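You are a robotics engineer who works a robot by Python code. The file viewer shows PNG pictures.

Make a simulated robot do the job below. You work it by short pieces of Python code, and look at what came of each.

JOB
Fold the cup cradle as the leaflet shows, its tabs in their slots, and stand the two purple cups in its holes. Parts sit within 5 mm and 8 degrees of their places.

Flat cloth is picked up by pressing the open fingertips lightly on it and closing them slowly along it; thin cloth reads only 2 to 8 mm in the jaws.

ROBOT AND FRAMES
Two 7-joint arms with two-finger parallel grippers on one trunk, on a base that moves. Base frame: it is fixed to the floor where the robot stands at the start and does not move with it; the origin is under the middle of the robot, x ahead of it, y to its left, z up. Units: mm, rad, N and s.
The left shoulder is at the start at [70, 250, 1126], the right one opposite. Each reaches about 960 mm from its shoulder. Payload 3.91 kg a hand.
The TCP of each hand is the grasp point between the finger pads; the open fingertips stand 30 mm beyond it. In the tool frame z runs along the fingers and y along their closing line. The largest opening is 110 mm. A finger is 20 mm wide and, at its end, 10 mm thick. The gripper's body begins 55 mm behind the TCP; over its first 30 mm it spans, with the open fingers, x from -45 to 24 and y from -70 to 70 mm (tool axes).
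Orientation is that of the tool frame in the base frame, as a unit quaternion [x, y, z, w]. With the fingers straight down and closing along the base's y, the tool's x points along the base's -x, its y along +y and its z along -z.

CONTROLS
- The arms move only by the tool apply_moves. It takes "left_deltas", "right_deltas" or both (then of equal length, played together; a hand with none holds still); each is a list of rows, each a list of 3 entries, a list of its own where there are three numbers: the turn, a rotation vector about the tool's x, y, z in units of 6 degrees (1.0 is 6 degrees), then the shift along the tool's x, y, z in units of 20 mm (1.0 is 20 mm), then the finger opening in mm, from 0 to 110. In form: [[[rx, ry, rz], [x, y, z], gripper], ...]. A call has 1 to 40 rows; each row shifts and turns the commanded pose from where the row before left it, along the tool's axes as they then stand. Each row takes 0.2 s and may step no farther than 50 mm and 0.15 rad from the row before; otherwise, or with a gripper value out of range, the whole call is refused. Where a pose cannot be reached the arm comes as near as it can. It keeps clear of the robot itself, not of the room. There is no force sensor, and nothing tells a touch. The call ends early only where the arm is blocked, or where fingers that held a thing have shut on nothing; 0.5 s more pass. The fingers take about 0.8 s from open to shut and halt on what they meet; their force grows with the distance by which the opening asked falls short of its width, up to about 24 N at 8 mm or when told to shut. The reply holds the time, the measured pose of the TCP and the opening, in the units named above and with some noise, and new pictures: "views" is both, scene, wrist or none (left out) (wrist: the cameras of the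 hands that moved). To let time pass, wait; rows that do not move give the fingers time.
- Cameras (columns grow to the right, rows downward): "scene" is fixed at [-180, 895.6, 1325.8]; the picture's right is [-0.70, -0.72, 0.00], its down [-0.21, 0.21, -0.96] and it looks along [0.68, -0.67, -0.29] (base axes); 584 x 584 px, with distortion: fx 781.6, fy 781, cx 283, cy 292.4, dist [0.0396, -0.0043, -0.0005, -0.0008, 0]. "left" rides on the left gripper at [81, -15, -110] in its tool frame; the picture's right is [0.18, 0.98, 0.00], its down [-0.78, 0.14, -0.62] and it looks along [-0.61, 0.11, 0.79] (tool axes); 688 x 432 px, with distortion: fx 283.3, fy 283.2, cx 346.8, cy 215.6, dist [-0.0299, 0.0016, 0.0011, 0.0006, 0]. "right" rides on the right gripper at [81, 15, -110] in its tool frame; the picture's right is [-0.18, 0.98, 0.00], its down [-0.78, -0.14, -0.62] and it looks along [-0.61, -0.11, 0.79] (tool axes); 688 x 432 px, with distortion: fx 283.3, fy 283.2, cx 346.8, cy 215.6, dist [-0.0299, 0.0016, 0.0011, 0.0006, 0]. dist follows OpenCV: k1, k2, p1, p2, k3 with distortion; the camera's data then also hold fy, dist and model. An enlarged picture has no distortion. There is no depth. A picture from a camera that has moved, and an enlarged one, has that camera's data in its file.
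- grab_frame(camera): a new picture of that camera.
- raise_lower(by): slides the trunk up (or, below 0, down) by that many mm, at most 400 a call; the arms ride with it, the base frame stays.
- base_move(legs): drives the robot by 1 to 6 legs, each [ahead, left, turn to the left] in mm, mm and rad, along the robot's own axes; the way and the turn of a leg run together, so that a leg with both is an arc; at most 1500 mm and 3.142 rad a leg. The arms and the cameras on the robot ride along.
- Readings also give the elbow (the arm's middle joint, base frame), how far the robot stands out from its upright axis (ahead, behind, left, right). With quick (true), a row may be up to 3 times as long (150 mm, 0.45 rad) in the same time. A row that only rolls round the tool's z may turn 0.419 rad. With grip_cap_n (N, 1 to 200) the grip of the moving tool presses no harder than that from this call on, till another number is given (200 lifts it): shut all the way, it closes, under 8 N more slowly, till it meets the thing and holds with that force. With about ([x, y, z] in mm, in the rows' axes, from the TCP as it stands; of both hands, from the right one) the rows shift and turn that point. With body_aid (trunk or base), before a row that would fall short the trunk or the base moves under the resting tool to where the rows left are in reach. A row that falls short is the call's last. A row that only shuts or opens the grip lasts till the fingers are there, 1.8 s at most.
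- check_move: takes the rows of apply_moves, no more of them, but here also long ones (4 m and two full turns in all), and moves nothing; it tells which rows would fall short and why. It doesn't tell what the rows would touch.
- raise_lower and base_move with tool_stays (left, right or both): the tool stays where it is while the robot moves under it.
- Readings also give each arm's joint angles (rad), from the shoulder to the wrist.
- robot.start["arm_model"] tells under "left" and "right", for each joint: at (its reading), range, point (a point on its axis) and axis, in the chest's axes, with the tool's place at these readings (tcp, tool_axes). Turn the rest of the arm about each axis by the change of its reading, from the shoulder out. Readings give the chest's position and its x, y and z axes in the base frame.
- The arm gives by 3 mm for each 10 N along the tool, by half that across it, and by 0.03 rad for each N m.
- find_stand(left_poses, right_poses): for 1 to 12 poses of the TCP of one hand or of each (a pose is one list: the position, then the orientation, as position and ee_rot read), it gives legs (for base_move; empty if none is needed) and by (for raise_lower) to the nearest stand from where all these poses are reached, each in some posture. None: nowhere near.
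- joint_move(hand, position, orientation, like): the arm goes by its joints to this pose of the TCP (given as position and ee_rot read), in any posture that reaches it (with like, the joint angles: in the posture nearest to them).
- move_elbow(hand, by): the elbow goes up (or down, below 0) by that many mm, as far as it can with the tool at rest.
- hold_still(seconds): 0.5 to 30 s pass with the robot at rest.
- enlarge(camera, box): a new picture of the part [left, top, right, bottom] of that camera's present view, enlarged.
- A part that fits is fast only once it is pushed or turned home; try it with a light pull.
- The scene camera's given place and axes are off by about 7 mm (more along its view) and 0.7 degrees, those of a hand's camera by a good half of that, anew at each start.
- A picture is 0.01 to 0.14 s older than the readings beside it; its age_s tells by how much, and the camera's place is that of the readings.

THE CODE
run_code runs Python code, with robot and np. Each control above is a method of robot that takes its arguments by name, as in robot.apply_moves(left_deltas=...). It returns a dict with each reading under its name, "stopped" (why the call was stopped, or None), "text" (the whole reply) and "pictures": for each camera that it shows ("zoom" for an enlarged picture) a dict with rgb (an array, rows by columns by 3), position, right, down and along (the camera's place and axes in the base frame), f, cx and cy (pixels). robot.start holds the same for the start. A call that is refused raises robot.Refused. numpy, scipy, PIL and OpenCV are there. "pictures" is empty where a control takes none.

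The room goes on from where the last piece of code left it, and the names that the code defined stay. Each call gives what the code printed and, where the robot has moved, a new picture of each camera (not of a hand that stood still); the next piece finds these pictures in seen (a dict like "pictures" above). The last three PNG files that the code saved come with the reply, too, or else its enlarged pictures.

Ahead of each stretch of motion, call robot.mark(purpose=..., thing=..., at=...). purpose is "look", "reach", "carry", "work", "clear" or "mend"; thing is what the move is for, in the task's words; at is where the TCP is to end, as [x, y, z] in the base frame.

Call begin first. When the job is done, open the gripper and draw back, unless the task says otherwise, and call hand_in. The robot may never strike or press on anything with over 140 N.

Request:
begin()

```text
The code runs in /workdir/runs/start0.
t: 0.0
left_position: [606.8, 117.6, 1096.8]
left_ee_rot: [-0.001, 1.0, 0.001, -0.001]
left_grip_width: 110.2
left_joint angles: [1.672, 0.494, -1.288, 1.576, -1.478, 1.899, -2.032]
left_elbow: [430.3, 423.5, 1168.1]
right_position: [495.0, -298.1, 1068.5]
right_ee_rot: [0.0, 1.0, 0.0, -0.001]
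right_grip_width: 110.0
right_joint angles: [1.417, 0.986, -0.993, 2.021, -1.449, 2.011, -2.105]
right_elbow: [303.8, -573.8, 1102.7]
trunk travel left (down, up): [-561.0, 379.0]
robot x, y, heading: [0.2, 0.7, -0.001]
stands out: [660.0, 290.0, 502.0, 659.0]
chest position: [4.2, -0.9, 1125.3]
chest axes: [[1.0, 0.0, -0.004], [0.0, 1.0, 0.0007], [0.004, -0.0007, 1.0]]
at 0 s; pictures: scene, right, left
```

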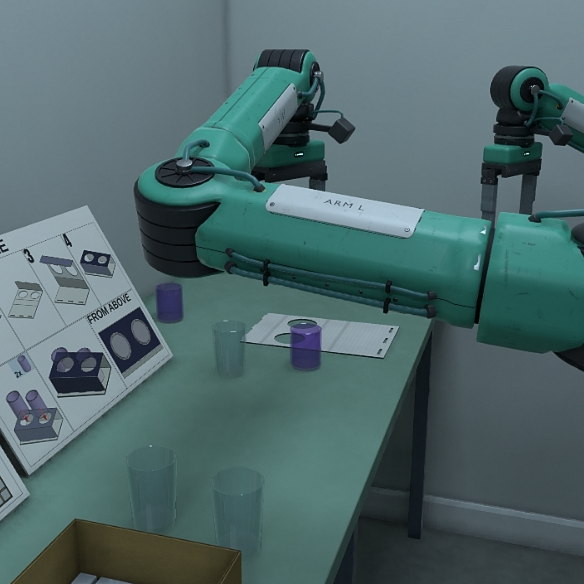

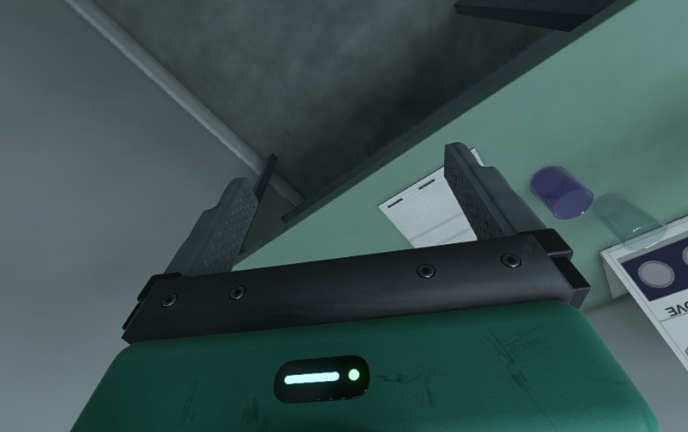

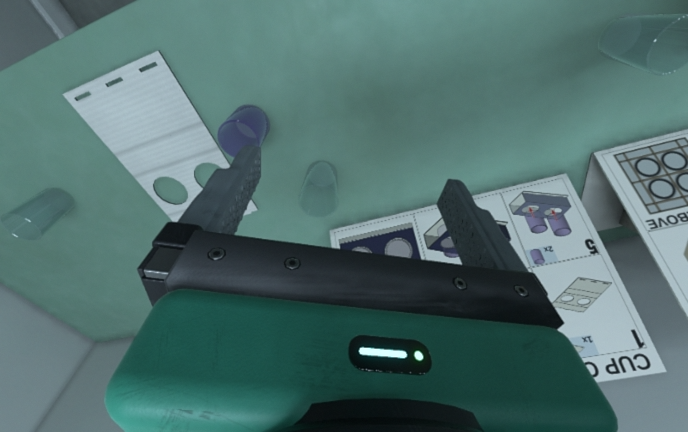

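```python
import cv2, json
from PIL import Image
print(robot.start.keys())
for k,p in robot.start['pictures'].items():
    print(k,{a:b for a,b in p.items() if a!='rgb'})
r=robot.enlarge(camera='scene',box=[0,195,180,375]); 
r=robot.enlarge(camera='scene',box=[0,310,180,490]);
r=robot.enlarge(camera='scene',box=[230,260,410,410]);
print({a:b for a,b in r['pictures']['zoom'].items() if a!='rgb'}, r['pictures']['zoom']['rgb'].shape)
```

```text
dict_keys(['stopped', 'text', 't', 'left_position', 'left_ee_rot', 'left_grip_width', 'left_joint angles', 'left_elbow', 'right_position', 'right_ee_rot', 'right_grip_width', 'right_joint angles', 'right_elbow', 'trunk travel left (down, up)', 'robot x, y, heading', 'stands out', 'chest position', 'chest axes', 'pictures', 'arm_model'])
scene {'position': array([-180. ,  895.6, 1325.8]), 'right': array([-0.6989, -0.7152,  0.    ]), 'down': array([-0.2105,  0.2057, -0.9557]), 'along': array([ 0.6835, -0.668 , -0.2944]), 'f': 781.6, 'cx': 283.0, 'cy': 292.4, 'fy': 781.0, 'dist': array([ 0.0396, -0.0043, -0.0005, -0.0008,  0.    ]), 'model': 'radial', 'age_s': 0.107}
right {'position': array([ 414.1, -283.3, 1180.4]), 'right': array([1.774e-01, 9.841e-01, 9.000e-04]), 'down': array([ 0.7764, -0.1405,  0.6143]), 'along': array([ 0.6047, -0.1084, -0.7891]), 'f': 283.3, 'cx': 346.8, 'cy': 215.6, 'fy': 283.2, 'dist': array([-0.0299,  0.0016,  0.0011,  0.0006,  0.    ]), 'model': 'radial', 'age_s': 0.033}
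left {'position': array([ 526.4,  101.7, 1207.7]), 'right': array([-0.1795,  0.9838,  0.    ]), 'down': array([0.7756, 0.1414, 0.6151]), 'along': array([ 0.6051,  0.1104, -0.7884]), 'f': 283.3, 'cx': 346.8, 'cy': 215.6, 'fy': 283.2, 'dist': array([-0.0299,  0.0016,  0.0011,  0.0006,  0.    ]), 'model': 'radial', 'age_s': 0.026}
{'position': array([-180. ,  895.6, 1325.8]), 'right': array([-0.6989, -0.7152,  0.    ]), 'down': array([-0.2105,  0.2057, -0.9557]), 'along': array([ 0.6835, -0.668 , -0.2944]), 'f': 2537.6, 'cx': 171.9, 'cy': 153.6, 'age_s': 0.107} (584, 584, 3)
at 0 s; pictures: 002_zoom.png, 003_zoom.png, 004_zoom.png
```

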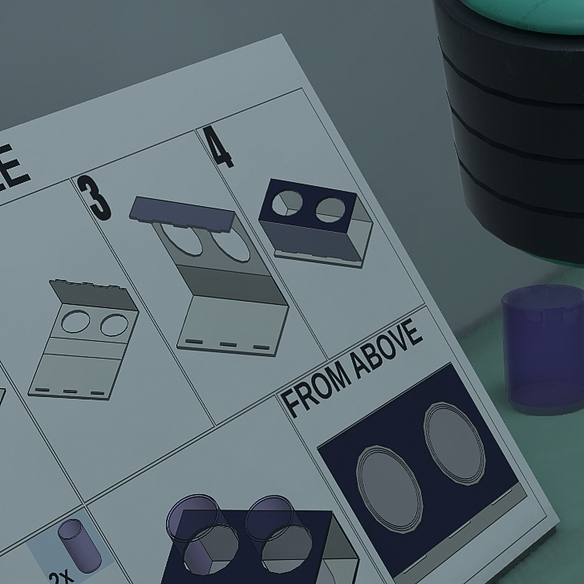

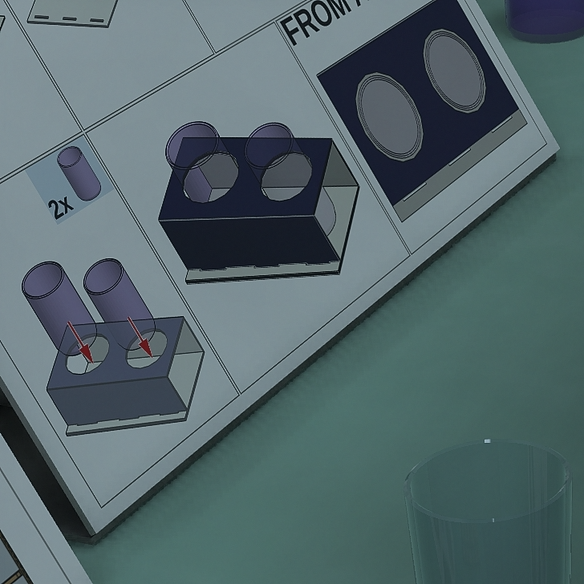

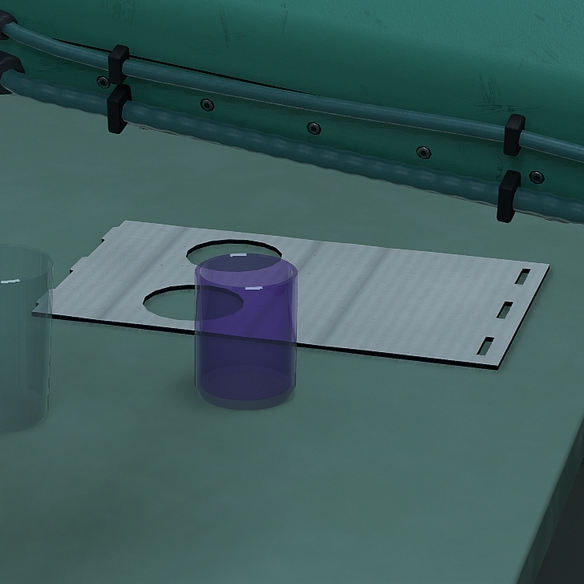

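```python
Z={}
def zoom(cam,box,name=None):
    r=robot.enlarge(camera=cam,box=box); p=r['pictures']['zoom']
    if name: Z[name]=p
    return p
zoom('left',[40,30,300,230],'L1')
zoom('left',[480,150,688,400],'L2')
zoom('right',[360,130,620,270],'R1')
for k in Z: print(Z[k]['rgb'].shape,{a:b for a,b in Z[k].items() if a!='rgb'})
print(robot.start['arm_model'])
```

```text
(433, 688, 3) {'position': array([ 526.4,  101.7, 1207.7]), 'right': array([-0.1795,  0.9838,  0.    ]), 'down': array([0.7756, 0.1414, 0.6151]), 'along': array([ 0.6051,  0.1104, -0.7884]), 'f': 582.4, 'cx': 724.6, 'cy': 403.2, 'age_s': 0.026}
(433, 688, 3) {'position': array([ 526.4,  101.7, 1207.7]), 'right': array([-0.1795,  0.9838,  0.    ]), 'down': array([0.7756, 0.1414, 0.6151]), 'along': array([ 0.6051,  0.1104, -0.7884]), 'f': 466.4, 'cx': 73.7, 'cy': 113.8, 'age_s': 0.026}
(433, 688, 3) {'position': array([ 414.1, -283.3, 1180.4]), 'right': array([1.774e-01, 9.841e-01, 9.000e-04]), 'down': array([ 0.7764, -0.1405,  0.6143]), 'along': array([ 0.6047, -0.1084, -0.7891]), 'f': 726.6, 'cx': -34.0, 'cy': 258.8, 'age_s': 0.033}
{'left': {'at': [1.6715, 0.4934, -1.2877, 1.57533, -1.47847, 1.89874, -2.03209], 'range': [[-1.15192, 2.96706], [-0.40143, 2.56563], [-2.56563, 2.56563], [0.03491, 2.51327], [-2.86234, 2.86234], [-2.00713, 2.00713], [-3.00197, 3.00197]], 'point': [[65.5, 175.2, 0.5], [65.5, 250.8, 0.4], [170.6, 307.7, 11.4], [424.3, 423.4, 43.6], [491.5, 332.4, 84.0], [596.9, 119.2, 165.9], [597.3, 119.1, 110.9]], 'axis': [[0.0, -1.0, 0.0007], [-0.1045, 0.0007, 0.9945], [-0.8759, -0.4737, -0.0917], [0.2319, -0.2467, -0.9409], [-0.4191, 0.8476, -0.3255], [0.8954, 0.4451, 0.006], [-0.0071, 0.0006, 1.0]], 'slides': [False, False, False, False, False, False, False], 'tcp': [598.3, 119.1, -24.1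], 'tool_axes': [[-1.0, -0.0001, -0.0071], [-0.0001, 1.0, -0.0006], [0.0071, -0.0006, -1.0]]}, 'right': {'at': [1.41773, 0.98594, -0.99292, 2.02022, -1.44915, 2.01044, -2.10539], 'range': [[-1.15192, 2.96706], [-0.40143, 2.56563], [-2.56563, 2.56563], [0.03491, 2.51327], [-2.86234, 2.86234], [-2.00713, 2.00713], [-3.00197, 3.00197]], 'point': [[65.5, -173.6, 0.7], [65.5, -249.2, 0.8], [131.0, -349.2, -9.0], [299.3, -573.5, -23.1], [370.0, -492.2, 30.0], [485.2, -296.2, 137.7], [485.6, -296.2, 82.7]], 'axis': [[0.0, -1.0, 0.0007], [-0.1485, -0.0007, -0.9889], [0.546, -0.8338, -0.0814], [-0.3259, -0.3009, 0.8962], [0.4579, 0.7791, 0.4281], [-0.8605, 0.5093, -0.0066], [0.0071, -0.001, -1.0]], 'slides': [False, False, False, False, False, False, False], 'tcp': [486.6, -296.4, -52.3], 'tool_axes': [[-1.0, -0.0002, -0.0071], [-0.0002, 1.0, -0.001], [0.0071, -0.001, -1.0]]}}
at 0 s; pictures: 005_zoom.png, 006_zoom.png, 007_zoom.png
```

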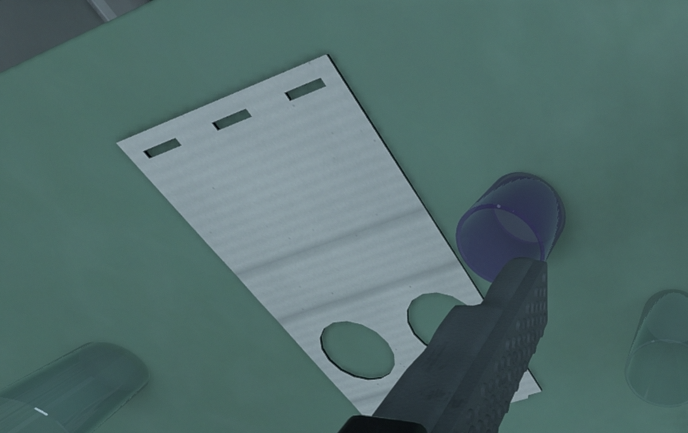

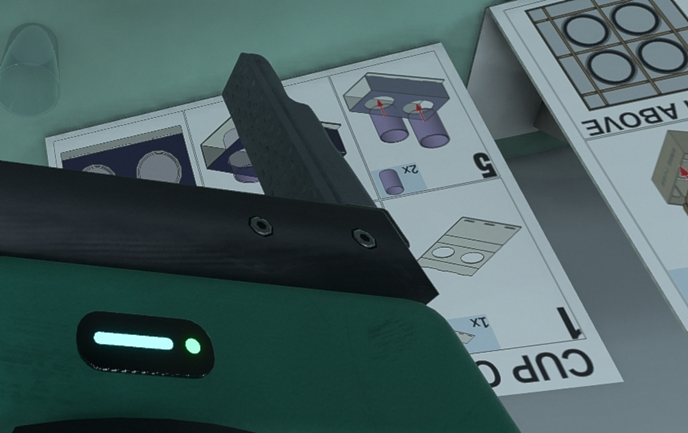

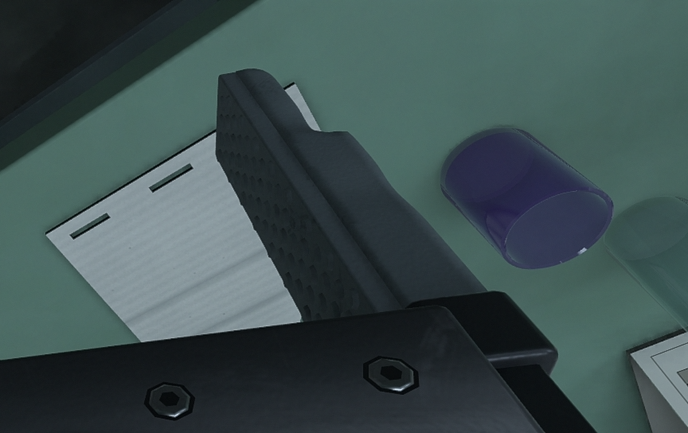

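```python
zoom('scene',[230,260,410,410],'S1')
def ray(p,u,v):
    if 'dist' in p and p.get('dist') is not None:
        K=np.array([[p['f'],0,p['cx']],[0,p.get('fy',p['f']),p['cy']],[0,0,1]])
        x,y=cv2.undistortPoints(np.array([[[u,v]]],float),K,np.array(p['dist'],float))[0,0]
    else:
        x=(u-p['cx'])/p['f']; y=(v-p['cy'])/p['f']
    d=np.array(p['along'])+x*np.array(p['right'])+y*np.array(p['down'])
    return np.array(p['position'],float), d/np.linalg.norm(d)
def tri(*obs):
    A=np.zeros((3,3));b=np.zeros(3);rs=[ray(*o) for o in obs]
    for o,d in rs:
        M=np.eye(3)-np.outer(d,d);A+=M;b+=M@o
    X=np.linalg.solve(A,b)
    return X.round(1),[round(float(np.linalg.norm(np.cross(X-o,d))),1) for o,d in rs]
def onz(p,u,v,z):
    o,d=ray(p,u,v); return (o+d*(z-o[2])/d[2]).round(1)
def proj(p,X):
    X=np.atleast_2d(X)-p['position']
    x=X@p['right']/(X@p['along']);y=X@p['down']/(X@p['along'])
    if p.get('dist') is not None:
        k1,k2,p1,p2,k3=p['dist'];r2=x*x+y*y;g=1+k1*r2+k2*r2**2+k3*r2**3
        x,y=x*g+2*p1*x*y+p2*(r2+2*x*x),y*g+p1*(r2+2*y*y)+2*p2*x*y
    return np.stack([p['f']*x+p['cx'],p.get('fy',p['f'])*y+p['cy']],1)
print(tri((Z['S1'],498,365),(Z['L1'],327,55),(Z['R1'],295,84)))
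print(tri((Z['S1'],549,264),(Z['L1'],117,143),(Z['R1'],46,235)))
print(tri((Z['L1'],327,55),(Z['R1'],295,84)))
print(tri((Z['L1'],117,143),(Z['R1'],46,235)))
print(tri((Z['S1'],32,313),(Z['L1'],541,391)))
zoom('scene',[140,265,215,340],'S2')
zoom('scene',[235,295,315,375],'S3')
zoom('scene',[325,300,405,380],'S4')
```

```text
(array([ 617.5, -130.4,  803.6]), [5.0, 5.8, 3.9])
(array([ 695.7, -278.2,  804.2]), [5.8, 6.3, 3.9])
(array([ 620.7, -129.8,  792.9]), [0.4, 0.4])
(array([ 700.9, -281. ,  792.4]), [0.3, 0.3])
(array([847.1,   2. , 811.2]), [1.3, 1.3])
at 0 s; pictures: 009_zoom.png, 010_zoom.png, 011_zoom.png
```

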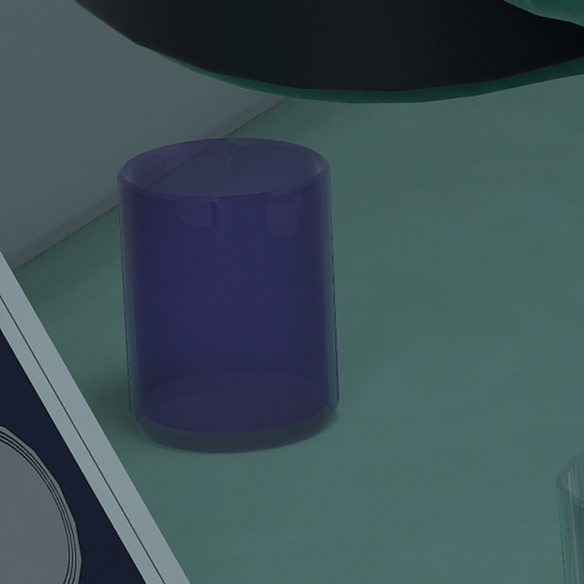

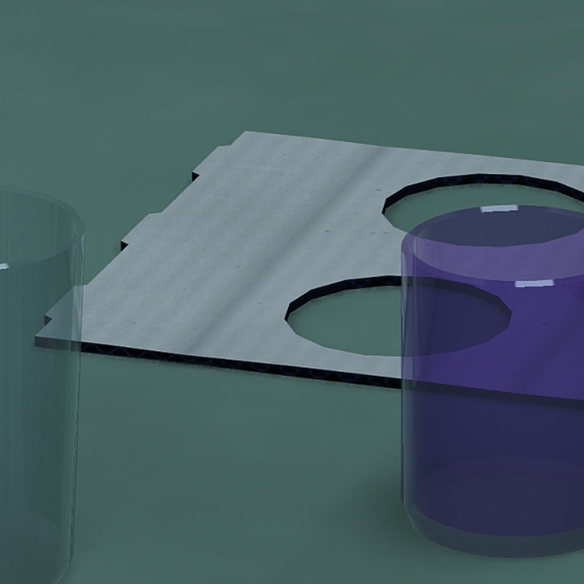

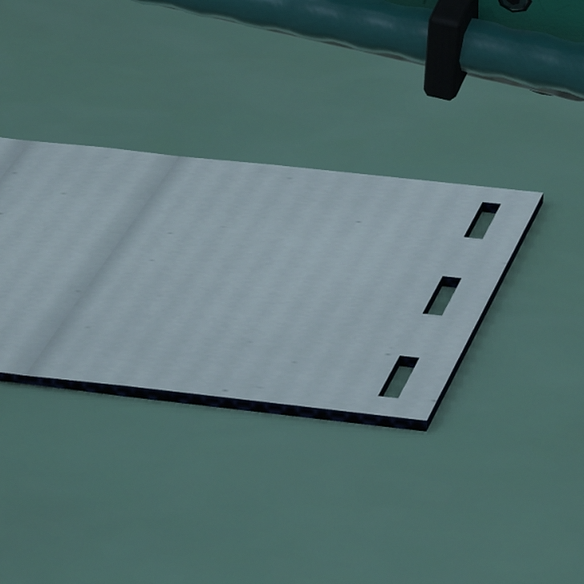

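```python
P0=robot.start['pictures']
A=np.array([620.7,-129.8]);B=np.array([700.9,-281.0])
ev=(A-B)/np.linalg.norm(A-B); eu=np.array([ev[1],-ev[0]]); O=(A+B)/2
print(eu,ev,O,np.degrees(np.arctan2(eu[1],eu[0])),np.linalg.norm(A-B))
def W(u,v,z): return np.array([*(O+u*eu+v*ev),z])
def UV(X): X=np.array(X,float); return np.array([(X[:2]-O)@eu,(X[:2]-O)@ev,X[2]]).round(1)
def rect(p,z,ur,vr,s=2,name=None,grid=50):
    us=np.arange(ur[1],ur[0],-1/s);vs=np.arange(vr[1],vr[0],-1/s)
    U,V=np.meshgrid(us,vs,indexing='ij')
    X=np.stack([O[0]+U*eu[0]+V*ev[0],O[1]+U*eu[1]+V*ev[1],0*U+z],-1).reshape(-1,3)
    q=proj(p,X).astype(np.float32); q[(X-p['position'])@p['along']<1]=-10
    q=q.reshape(*U.shape,2)
    im=cv2.remap(np.ascontiguousarray(p['rgb']),q[...,0],q[...,1],cv2.INTER_CUBIC)
    if grid:
        for u in range(int(np.ceil(ur[0]/grid))*grid,int(ur[1]),grid):
            y=int((ur[1]-u)*s);cv2.line(im,(0,y),(12,y),(255,255,0),1);cv2.putText(im,str(u),(14,y+4),0,0.4,(255,255,0))
            for v in range(int(np.ceil(vr[0]/grid))*grid,int(vr[1]),grid):
                cv2.circle(im,(int((vr[1]-v)*s),y),1,(255,0,0),-1)
        for v in range(int(np.ceil(vr[0]/grid))*grid,int(vr[1]),grid):
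            x=int((vr[1]-v)*s);cv2.line(im,(x,0),(x,12),(255,255,0),1);cv2.putText(im,str(v),(x-12,24),0,0.4,(255,255,0))
    if name: Image.fromarray(im).save(name)
    return im
rect(P0['left'],793,(-200,600),(-450,650),1,'a.png')
rect(Z['L1'],793,(-30,330),(-150,200),2.5,'b.png')
rect(P0['scene'],808,(-200,600),(-450,650),1,'c.png');
```

```text
[0.88341813 0.46858554] [-0.46858554  0.88341813] [ 660.8 -205.4] 27.9425201032286 171.1533815032586
at 0 s; pictures: a.png, b.png, c.png
```

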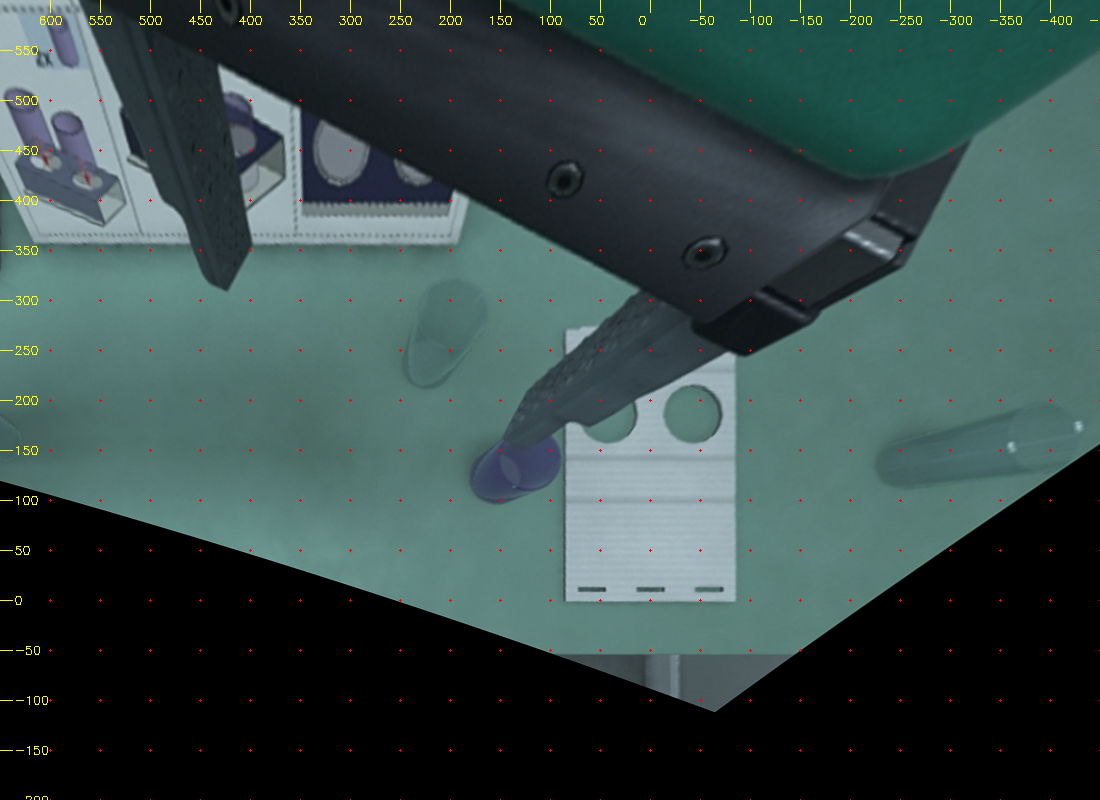

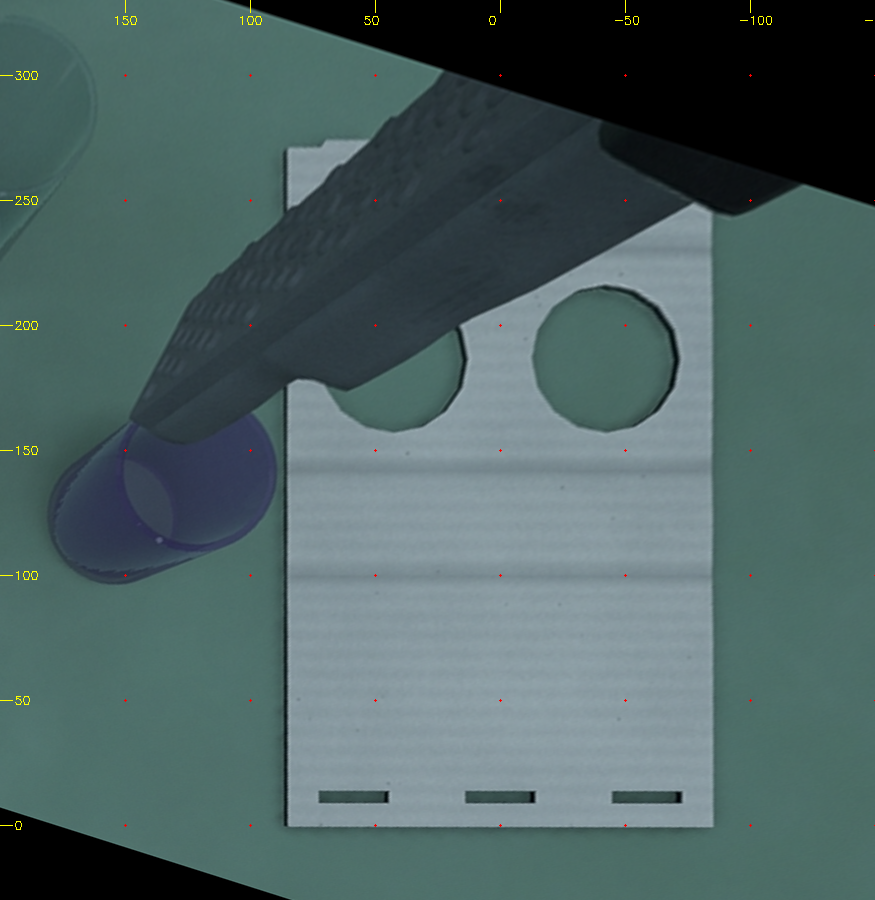

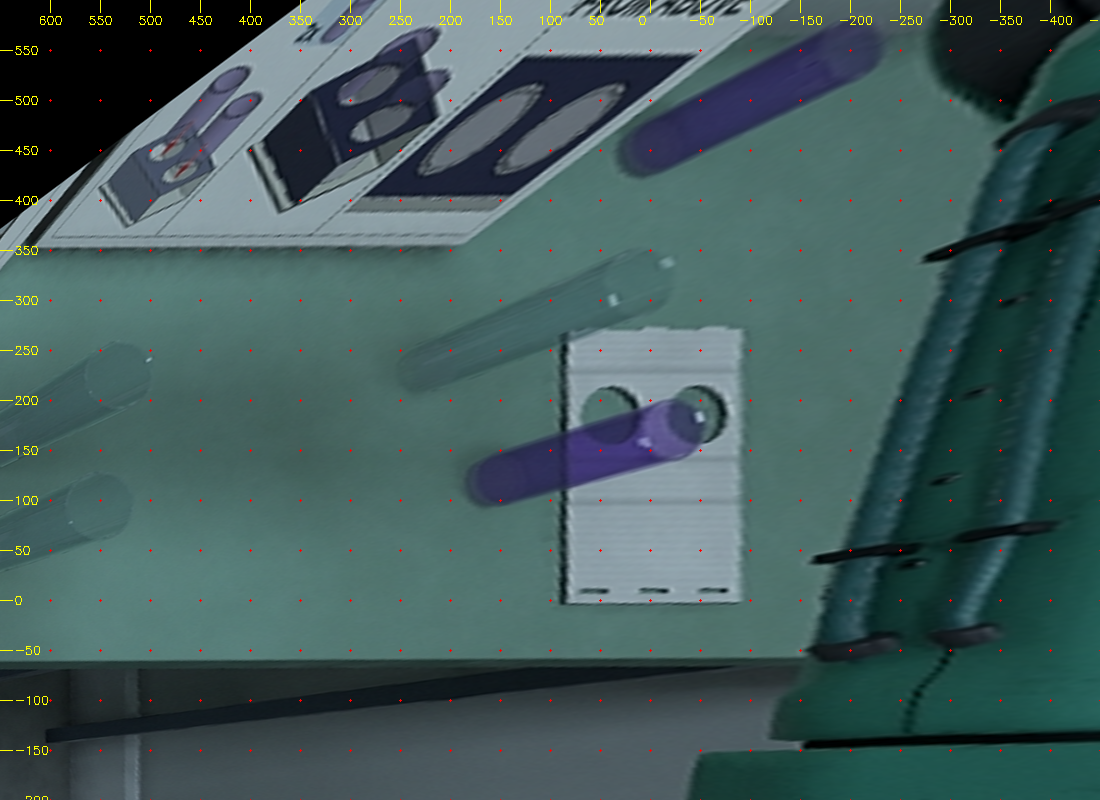

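```python
rect(P0['right'],0,(-1200,600),(-1800,900),0.4,'a.png',grid=200)
p=zoom('scene',[455,55,584,235],'G1');Image.fromarray(p['rgb']).save('b.png')
p=zoom('scene',[220,40,380,200],'G2');Image.fromarray(p['rgb']).save('c.png')
print(UV([0,0,0]),UV(P0['scene']['position']))
for uv in [(100,30),(200,120),(290,203)]: print('baseboard',UV(onz(P0['right'],*uv,0)))
print('table corner',UV(onz(P0['right'],284,221,790)), 'leg foot',UV(onz(P0['right'],273,156,0)),UV(onz(P0['right'],458,10,0)))
print('scene leg',UV(onz(P0['scene'],415,538,15)),UV(onz(P0['scene'],500,541,15)))
```

```text
[-487.5  491.1    0. ] [-226.9 1366.6 1325.8]
baseboard [-742.8 -693.7    0. ]
baseboard [-317.5 -691.     0. ]
baseboard [ 225. -698.    0.]
table corner [ -74.7 -235.9  790. ] leg foot [  -9.6 -571.7    0. ] [  1.9 329.7   0. ]
scene leg [  -0.6 -562.6   15. ] [-228.1 -622.5   15. ]
at 0 s; pictures: a.png, b.png, c.png
```

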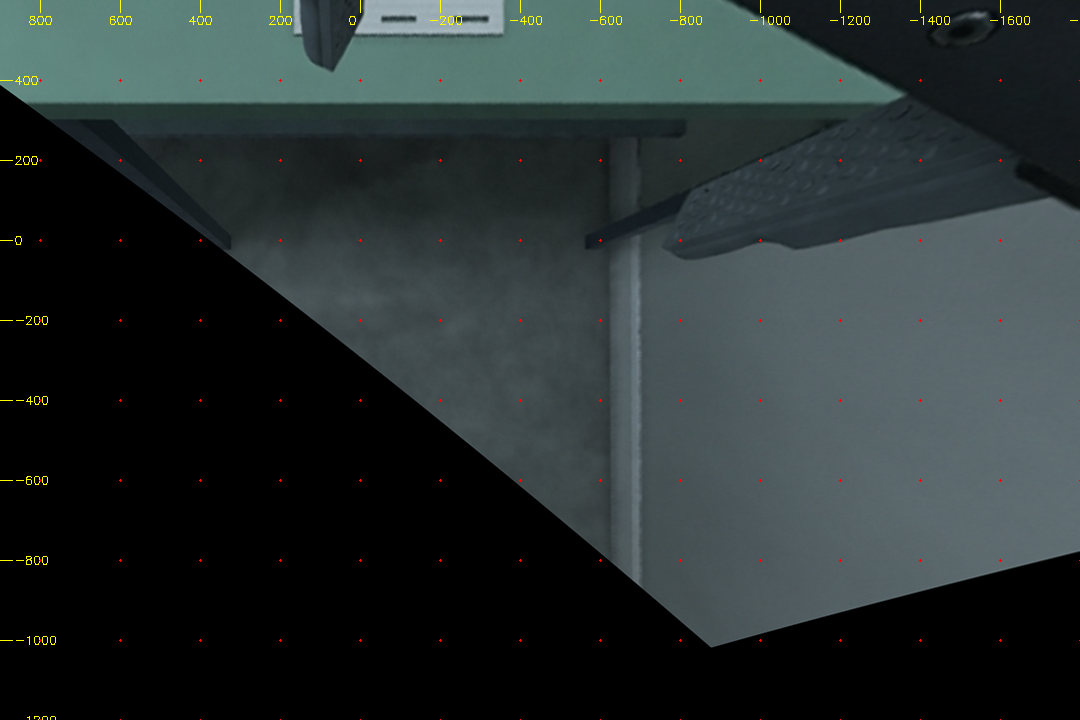

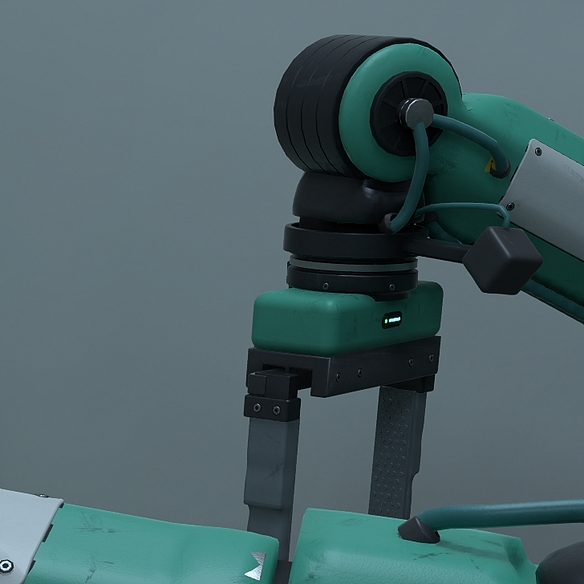

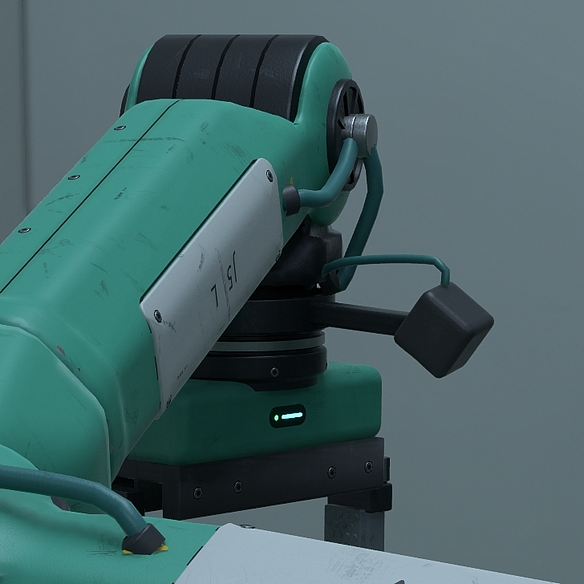

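```python
from scipy.spatial.transform import Rotation as Rot, Slerp
from scipy.optimize import least_squares
AM=robot.start['arm_model']
def fk(h,q):
    m=AM[h];R=np.eye(3);t=np.zeros(3);pts=[]
    for i in range(7):
        p=np.array(m['point'][i]);a=np.array(m['axis'][i]);a=a/np.linalg.norm(a)
        pts.append(R@p+t)
        Ri=Rot.from_rotvec(a*(q[i]-m['at'][i])).as_matrix()
        t=R@(p-Ri@p)+t;R=R@Ri
    return R@np.array(m['tcp'])+t, R@np.array(m['tool_axes']).T, np.array(pts)
def ik(h,p,R,q0,w=3):
    lo,hi=np.array(AM[h]['range']).T;q0=np.clip(q0,lo+1e-3,hi-1e-3)
    def f(q):
        a,b,_=fk(h,q)
        return np.r_[a-p,200*Rot.from_matrix(R.T@b).as_rotvec(),w*(q-q0)]
    s=least_squares(f,q0,bounds=(lo,hi),max_nfev=60)
    return s.x,np.linalg.norm(s.fun[:6])
TB=np.array([[*eu,0],[*ev,0],[0,0,1]]).T   # table axes -> base
ZT=790.
def Rtool(z,x):
    z=np.array(z,float);z/=np.linalg.norm(z);x=np.array(x,float);x-=z*(x@z);x/=np.linalg.norm(x)
    return np.array([x,np.cross(z,x),z]).T
def RF(t): # camera on -v side, t>0: fingers point away from robot
    t=np.radians(t);return Rtool([np.sin(t),0,-np.cos(t)],[0,-1,0])
def RH(t,yaw):
    t=np.radians(t);return Rot.from_euler('z',-yaw,degrees=True).as_matrix()@Rtool([0,np.sin(t),-np.cos(t)],[0,np.cos(t),np.sin(t)])
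def RC(t,yaw=0):
    t=np.radians(t);return Rot.from_euler('z',yaw,degrees=True).as_matrix()@Rtool([np.sin(t),0,-np.cos(t)],[-np.cos(t),0,-np.sin(t)])
def test(stand,h,poses):
    su,sv,hd,cz=stand;Rz=Rot.from_euler('z',hd,degrees=True).as_matrix();c=np.array([su,sv,cz-ZT])
    q=np.array(robot.start[h+'_joint angles'])
    for n,p,R in poses:
        q,e=ik(h,Rz.T@(np.array(p)-c),Rz.T@R,q)
        el=Rz@fk(h,q)[2][3]+c
        print(h,n,q.round(2),round(e,1),'elbow',el.round())
PF=[('tab',[255,29,30],RF(0)),('tab45',[215,29,35],RF(45)),('up',[100,29,140],RF(0)),('str-30',[90,29,80],RF(-30)),('str-50',[100,29,80],RF(-50)),('fin',[55,29,40],RF(0)),('cup1',[122,155,70],RF(0)),('hole',[55,42,75],RF(0)),('cup2',[450,5,70],RF(0))]
PH=[('h0',[85,-90,150],RH(0,0)),('hold',[85,-90,28],RH(45,0)),('hold20',[80,-90,28],RH(45,20)),('cup2',[450,5,70],RH(0,0)),('hole',[55,-42,75],RH(0,0))]
for st in [(-400,180,0,1126),(-400,230,-28,1126),(-380,150,-10,1126)]:
    print(st);test(st,'left',PF);test(st,'right',PH)
```

```text
(-400, 180, 0, 1126)
left tab [ 1.33 -0.2  -1.48  0.81 -1.83  1.51 -0.56] 0.1 elbow [ 43. 332. 247.]
left tab45 [ 1.29 -0.04 -1.69  1.46 -2.63  1.45  0.07] 0.1 elbow [ 48. 394. 225.]
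left up [ 1.3  -0.07 -1.29  1.5  -1.87  1.84 -0.08] 0.0 elbow [ 51. 384. 237.]
left str-30 [ 1.15 -0.13 -1.2   1.18 -1.61  1.94 -0.25] 0.0 elbow [ 28. 359. 183.]
left str-50 [ 1.21 -0.2  -1.3   0.85 -1.27  2.01 -0.38] 0.1 elbow [ 31. 331. 206.]
left fin [ 1.21 -0.03 -1.48  1.58 -1.93  1.68  0.01] 0.1 elbow [ 40. 398. 198.]
left cup1 [ 1.26  0.26 -1.4   1.7  -1.86  1.69 -0.17] 0.0 elbow [ 40. 514. 221.]
left hole [ 1.25 -0.   -1.43  1.64 -1.88  1.72  0.03] 0.0 elbow [ 46. 409. 215.]
left cup2 [ 1.45 -0.4  -1.55  0.18 -1.67  1.17 -0.98] 92.5 elbow [ 23. 256. 295.]
right h0 [ 1.16  0.98 -1.06  2.1  -1.69  1.82 -0.52] 0.1 elbow [-112. -391.  251.]
right hold [ 0.62  1.15 -0.88  1.9  -1.26  1.07 -1.15] 0.1 elbow [-222. -429.  201.]
right hold20 [ 0.54  1.25 -0.89  2.05 -1.46  0.77 -0.75] 0.1 elbow [-251. -444.  224.]
right cup2 [ 1.45 -0.04 -1.31  0.12 -1.85  1.44 -1.42] 15.1 elbow [ 62. -34. 297.]
right hole [ 1.21  0.94 -1.37  2.17 -1.79  1.62 -0.37] 0.1 elbow [ -96. -380.  253.]
(-400, 230, -28, 1126)
left tab [ 1.24  0.43 -1.34  1.33 -1.88  1.59 -0.22] 0.1 elbow [157. 386. 220.]
left tab45 [ 1.22  0.44 -1.58  1.75 -2.67  1.68  0.25] 0.1 elbow [155. 390. 211.]
left up [ 1.24  0.41 -1.18  1.81 -1.82  1.88  0.22] 0.0 elbow [157. 379. 222.]
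left str-30 [ 1.05  0.39 -1.06  1.57 -1.52  1.84  0.05] 0.0 elbow [133. 386. 159.]
left str-50 [ 1.    0.35 -0.98  1.35 -1.29  1.93 -0.04] 0.0 elbow [121. 373. 140.]
left fin [ 1.04  0.39 -1.23  1.86 -2.02  1.81  0.25] 0.1 elbow [129. 383. 151.]
left cup1 [ 1.03  0.73 -1.12  2.02 -1.9   1.8   0.08] 0.0 elbow [133. 517. 184.]
left hole [ 1.08  0.41 -1.2   1.92 -1.95  1.86  0.28] 0.0 elbow [137. 390. 166.]
left cup2 [ 1.45 -0.01 -1.23  0.11 -1.93  1.43 -0.96] 18.2 elbow [116. 213. 297.]
right h0 [ 1.28  0.37 -1.18  1.66 -1.82  1.87 -0.86] 0.1 elbow [-197. -307.  236.]
right hold [ 0.86  0.43 -0.89  1.44 -1.49  1.54 -1.28] 0.0 elbow [-275. -292.  107.]
right hold20 [ 0.76  0.51 -0.84  1.63 -1.63  1.33 -0.94] 0.0 elbow [-319. -301.   88.]
right cup2 [ 1.45 -0.4  -1.55  0.22 -1.68  1.13 -1.43] 105.8 elbow [-61. -35. 294.]
right hole [ 1.55  0.39 -1.73  1.77 -1.62  1.41 -0.67] 0.1 elbow [-188. -315.  326.]
(-380, 150, -10, 1126)
left tab [ 1.26  0.18 -1.39  1.26 -1.9   1.59 -0.35] 0.1 elbow [111. 370. 219.]
left tab45 [ 1.22  0.24 -1.62  1.74 -2.7   1.6   0.13] 0.1 elbow [105. 397. 203.]
left up [ 1.23  0.2  -1.22  1.78 -1.85  1.9   0.08] 0.0 elbow [109. 381. 214.]
left str-30 [ 1.07  0.17 -1.13  1.52 -1.56  1.93 -0.06] 0.0 elbow [ 84. 374. 153.]
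left str-50 [ 1.05  0.13 -1.11  1.28 -1.3   2.01 -0.14] 0.0 elbow [ 80. 356. 148.]
left fin [ 1.07  0.22 -1.34  1.85 -2.01  1.8   0.13] 0.1 elbow [ 84. 390. 153.]
left cup1 [ 1.1   0.53 -1.23  1.96 -1.91  1.8  -0.08] 0.0 elbow [ 75. 514. 183.]
left hole [ 1.11  0.24 -1.29  1.9  -1.95  1.86  0.15] 0.0 elbow [ 91. 398. 168.]
left cup2 [ 1.45 -0.26 -1.29  0.11 -1.89  1.37 -1.03] 35.5 elbow [ 81. 200. 297.]
right h0 [ 1.19  0.67 -1.1   2.02 -1.75  1.89 -0.49] 0.1 elbow [ -99. -391.  226.]
right hold [ 0.65  0.82 -0.82  1.87 -1.47  1.27 -1.03] 0.1 elbow [-228. -417.  120.]
right hold20 [ 0.53  0.88 -0.77  2.02 -1.69  1.06 -0.64] 0.0 elbow [-266. -429.  117.]
right cup2 [ 1.44 -0.26 -1.19  0.11 -2.    1.37 -1.38] 35.8 elbow [ 36. -53. 297.]
right hole [ 1.13  0.62 -1.27  2.08 -1.87  1.76 -0.37] 0.1 elbow [ -95. -375.  199.]
at 0 s; pictures: none, as the robot has not moved
```

```python
d=W(-375,170,0)[:2];th=np.radians(27.94-10)
V=np.array([[np.sin(th)/th,-(1-np.cos(th))/th],[(1-np.cos(th))/th,np.sin(th)/th]])
leg=np.linalg.solve(V,d);print(leg)
robot.mark(purpose='reach',thing='cup cradle',at=W(243,181,1097).tolist())
r=robot.base_move(legs=[[float(leg[0]),float(leg[1]),float(th)]]);print(r['text'])
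last=r
print(UV(r['left_position']),UV(r['right_position']))
```

```text
[ 211.65917338 -268.16553547]
t: 2.3
left_position: [785.5, 77.5, 1097.4]
left_ee_rot: [-0.157, 0.988, 0.001, 0.0]
left_grip_width: 110.2
left_joint angles: [1.672, 0.496, -1.288, 1.576, -1.478, 1.901, -2.032]
left_elbow: [524.0, 310.3, 1165.4]
right_position: [806.9, -353.9, 1070.4]
right_ee_rot: [-0.157, 0.988, 0.0, -0.001]
right_grip_width: 110.0
right_joint angles: [1.419, 0.986, -0.991, 2.021, -1.447, 2.011, -2.105]
right_elbow: [713.9, -676.0, 1099.6]
trunk travel left (down, up): [-561.0, 379.0]
robot x, y, heading: [245.5, -222.4, 0.31]
stands out: [658.0, 290.0, 504.0, 658.0]
chest position: [248.6, -221.7, 1125.7]
chest axes: [[0.9513, 0.3084, -0.0032], [-0.3084, 0.9513, -0.0002], [0.003, 0.0012, 1.0]]
[ 242.7  191.5 1097.4] [  59.5 -199.6 1070.4]
at 2 s; pictures: scene, right, left
```

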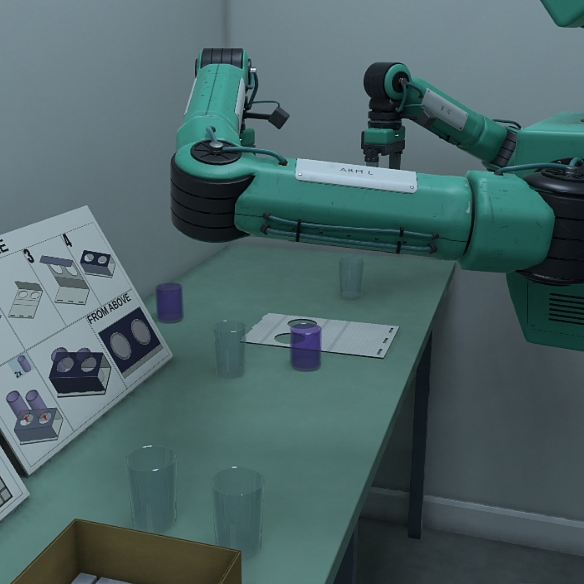

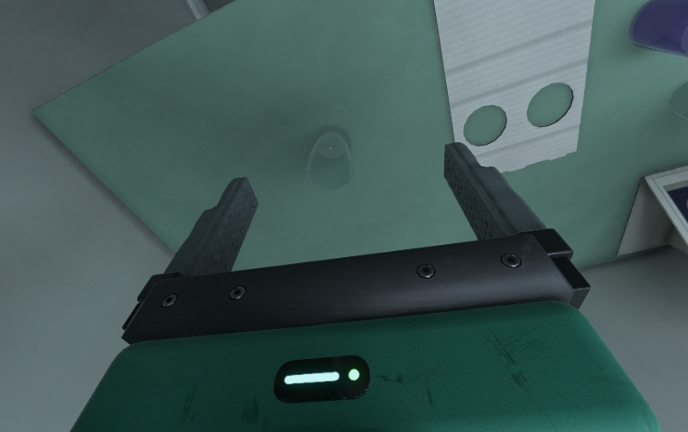

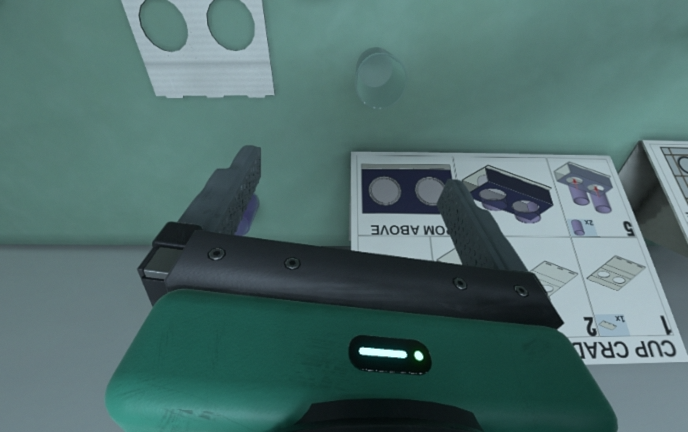

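```python
P1=dict(seen)
def save(p,n): Image.fromarray(p['rgb'] if isinstance(p,dict) else p).save(n)
a=zoom('left',[110,0,300,120],'L3');b=zoom('right',[400,0,640,180],'R3')
save(np.vstack([a['rgb'],b['rgb']]),'a.png')
a=zoom('left',[345,145,560,250],'L4');b=zoom('left',[510,145,688,370],'L5')
save(np.vstack([a['rgb'][::-1,::-1],b['rgb'][::-1,::-1]]),'b.png')
a=zoom('left',[170,135,290,240],'Lf1');b=zoom('left',[425,170,535,280],'Lf2')
c=zoom('right',[280,115,390,200],'R4');d=zoom('scene',[315,245,385,315],'S5')
save(np.vstack([np.hstack([a['rgb'],b['rgb']]),np.hstack([c['rgb'],cv2.resize(d['rgb'],(433,433)),np.zeros((433,255,3),np.uint8)])]),'c.png')
```

```text
at 2 s; pictures: a.png, b.png, c.png
```

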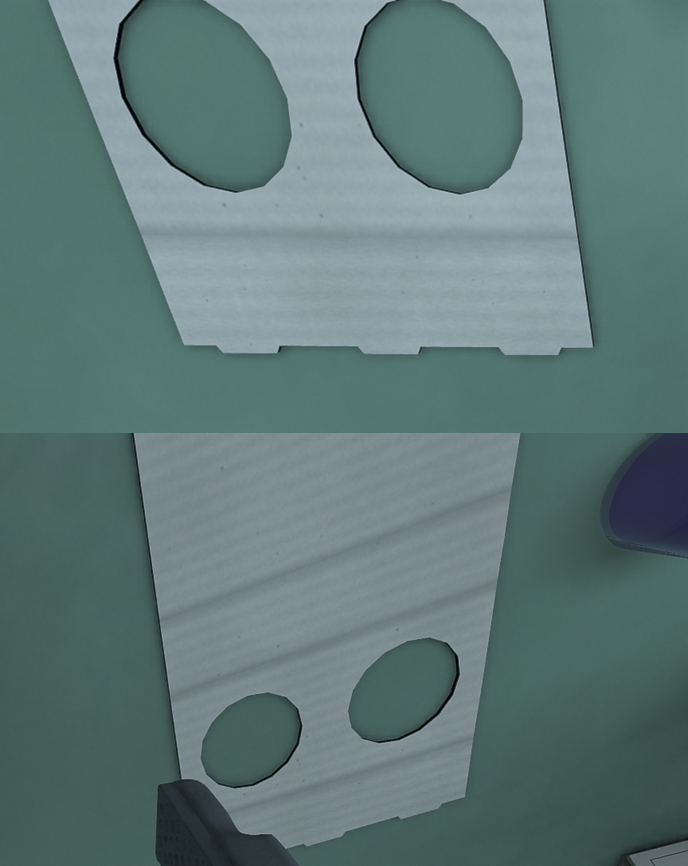

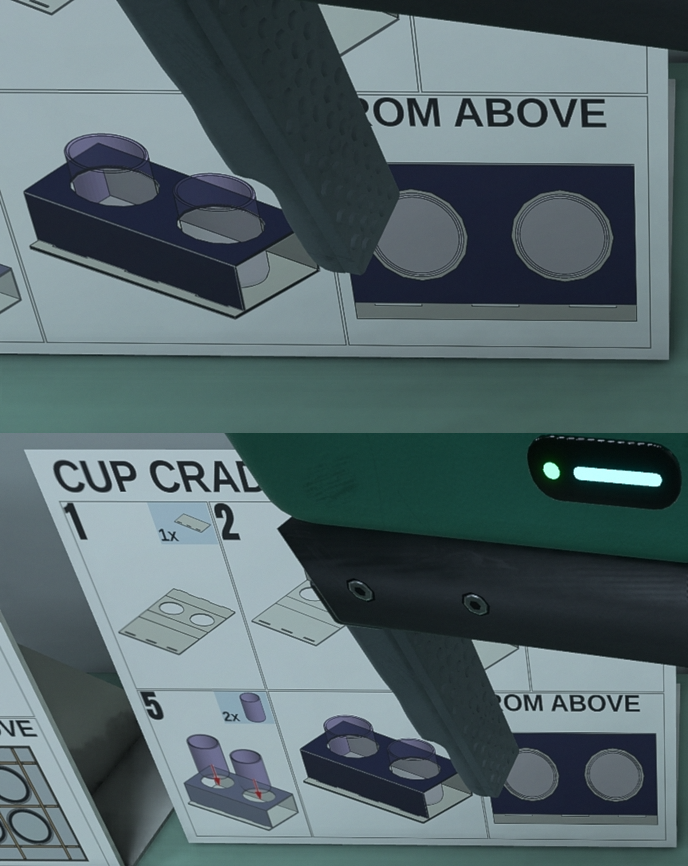

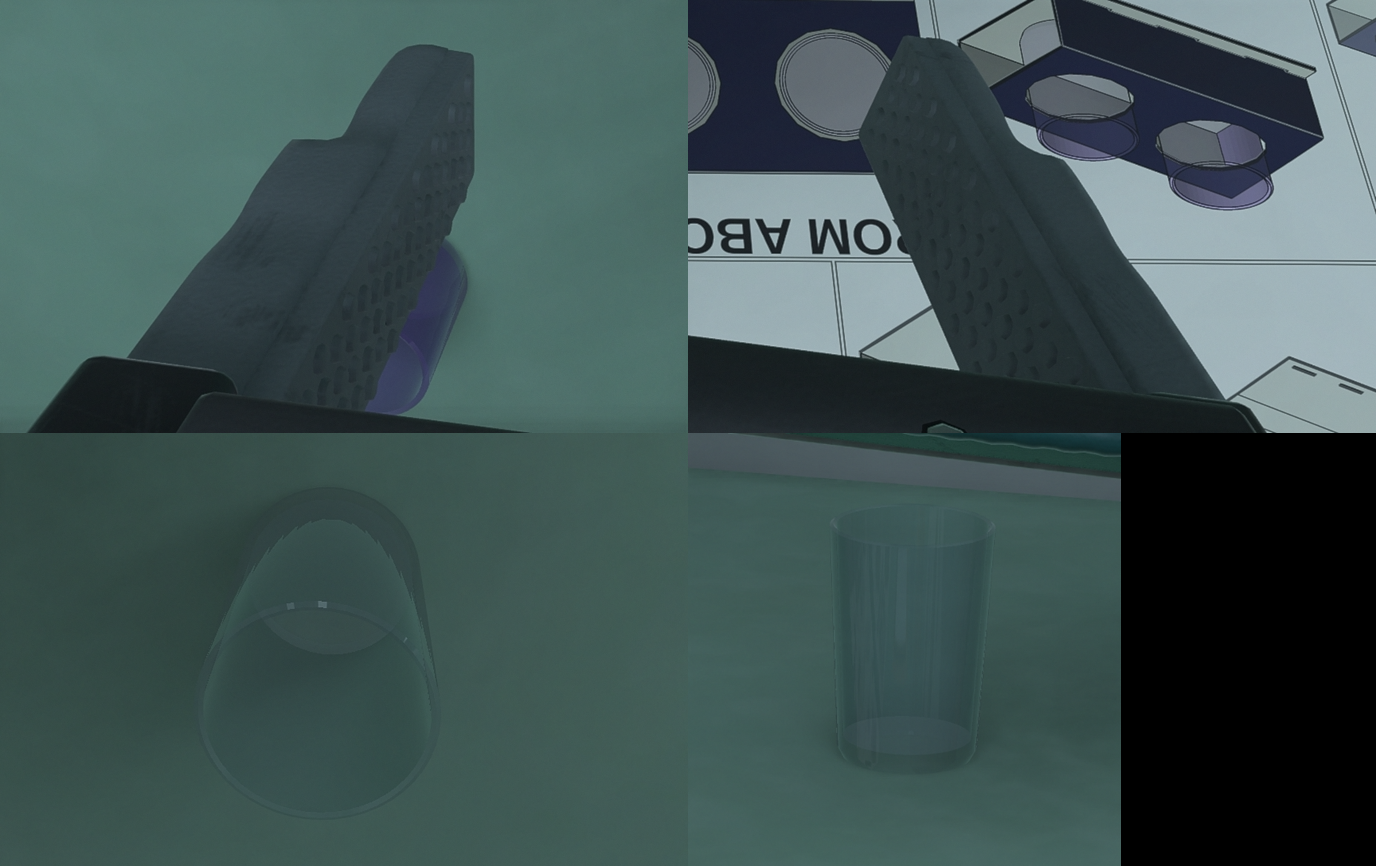

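```python
for a in [tri((Z['L3'],593,347),(Z['R3'],465,796-433),(Z['L1'],541,391))]: print(UV(a[0]),a[1])
for uv in [(185,345),(593,347),(217,346),(223,353),(277,353),(281,346),(358,347),(364,354),(418,354),(421,347),(141,234),(577,237)]: print(uv,UV(onz(Z['L3'],*uv,793)))
k=584/433
print('glass R bottom',UV(onz(Z['R4'],329,570-433,790)), UV(onz(Z['S5'],(907-688)*k,(751-433)*k,805)))
for z in (870,875,880,885): print(z,UV(onz(Z['R4'],319,711-433,z)),UV(onz(Z['R4'],198,715-433,z)),UV(onz(Z['R4'],440,705-433,z)),UV(onz(Z['S5'],(913-688)*k,(526-433)*k,z+15)))
print('cup2',UV(onz(Z['S2'],236,415,805)),[UV(onz(Z['S2'],224,168,z)) for z in (865,870,875,880)])
print('cup1',UV(onz(Z['S1'],246,392,805)),[UV(onz(Z['S1'],246,272,z)) for z in (865,870,875,880)])

CMD={h:(np.array(last[h+'_position'],float),Rot.from_quat(last[h+'_ee_rot']).as_matrix(),110.) for h in ('left','right')}
def toB(p,R): return W(p[0],p[1],p[2]+ZT),TB@R
def toT(p,R):
    p=np.array(p,float);return np.array([(p[:2]-O)@eu,(p[:2]-O)@ev,p[2]-ZT]),TB.T@R
def cmdT(h): return (*toT(*CMD[h][:2]),CMD[h][2])
def measT(h,r=None):
    r=r or last;return toT(r[h+'_position'],Rot.from_quat(r[h+'_ee_rot']).as_matrix())
def seg(a,b,n=None,ds=35,dr=0.13,ease=False):
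    ang=Rot.from_matrix(a[1].T@b[1]).as_rotvec();pa=np.array(a[0],float);pb=np.array(b[0],float)
    n=n or max(1,int(np.ceil(max(np.linalg.norm(pb-pa)/ds,np.linalg.norm(ang)/dr))))
    ts=np.arange(1,n+1)/n
    if ease: ts=0.5*ts+0.5*(3*ts**2-2*ts**3)
    return [(pa+(pb-pa)*t,a[1]@Rot.from_rotvec(ang*t).as_matrix(),b[2]) for t in ts]
def rows(h,path):
    p,R,g=CMD[h];out=[]
    for (pt,Rt,g) in path:
        pb,Rb=toB(pt,Rt)
        out.append([(Rot.from_matrix(R.T@Rb).as_rotvec()/np.radians(6)).tolist(),(R.T@(pb-p)/20).tolist(),float(g)]);p,R=pb,Rb
    return out,(p,R,g)
def status(h):
    p,R=measT(h);c=cmdT(h)
    print(h,'meas',p.round(1),'err',(p-c[0]).round(2),'rot err deg',np.degrees(Rot.from_matrix(R@c[1].T).as_rotvec()).round(2),'grip',last[h+'_grip_width'])
def go(left=None,right=None,check=False,quiet=False,**kw):
    global last
    P={h:list(x) for h,x in (('left',left),('right',right)) if x};n=max(len(x) for x in P.values());args={};end={}
    for h,x in P.items(): args[h+'_deltas'],end[h]=rows(h,x+[x[-1]]*(n-len(x)))
    if check: print(robot.check_move(**args)['text']);return
    last=robot.apply_moves(**args,**kw);CMD.update(end)
    if last['stopped']: print('STOPPED',last['stopped'])
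    if not quiet:
        for h in P: status(h)
    return last
pl=seg(cmdT('left'),([255,29,130],RF(0),70),16,ease=True)
pr=seg(cmdT('right'),([70,-130,140],RH(45,15),0),16,ease=True)
go(pl,pr,check=True)
```

```text
[269.1  88.2 796. ] [1.4, 1.3, 1.1]
(185, 345) [270.8 -81.  793. ]
(593, 347) [271.1  88.3 793. ]
(217, 346) [271.2 -67.9 793. ]
(223, 353) [274.  -66.4 793. ]
(277, 353) [273.9 -44.  793. ]
(281, 346) [271.2 -41.3 793. ]
(358, 347) [271.4  -9.5 793. ]
(364, 354) [274.1  -7.8 793. ]
(418, 354) [274.1  14.8 793. ]
(421, 347) [271.3  16.7 793. ]
(141, 234) [230. -81. 793.]
(577, 237) [230.3  88.3 793. ]
glass R bottom [ 134.  -249.1  790. ] [ 135.4 -260.7  805. ]
870 [ 136. -249.  870.] [ 126.8 -277.1  870. ] [ 144.6 -220.8  870. ] [ 138.4 -274.5  885. ]
875 [ 133.5 -247.7  875. ] [ 124.4 -275.4  875. ] [ 142. -220.  875.] [ 134.3 -255.8  890. ]
880 [ 131.  -246.6  880. ] [ 122.2 -273.8  880. ] [ 139.4 -219.2  880. ] [ 130.2 -237.3  895. ]
885 [ 128.6 -245.2  885. ] [ 119.9 -272.   885. ] [ 136.8 -218.4  885. ] [ 126.  -218.6  900. ]
cup2 [451.8  -2.6 805. ] [array([463.6, -25.7, 865. ]), array([456.1, -10.7, 870. ]), array([448.6,   4.5, 875. ]), array([441.1,  19.6, 880. ])]
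cup1 [118.2 156.1 805. ] [array([124.9, 134.8, 865. ]), array([121.1, 148.1, 870. ]), array([117.3, 161.6, 875. ]), array([113.5, 174.9, 880. ])]
every row is in reach
at 2 s; pictures: scene
```

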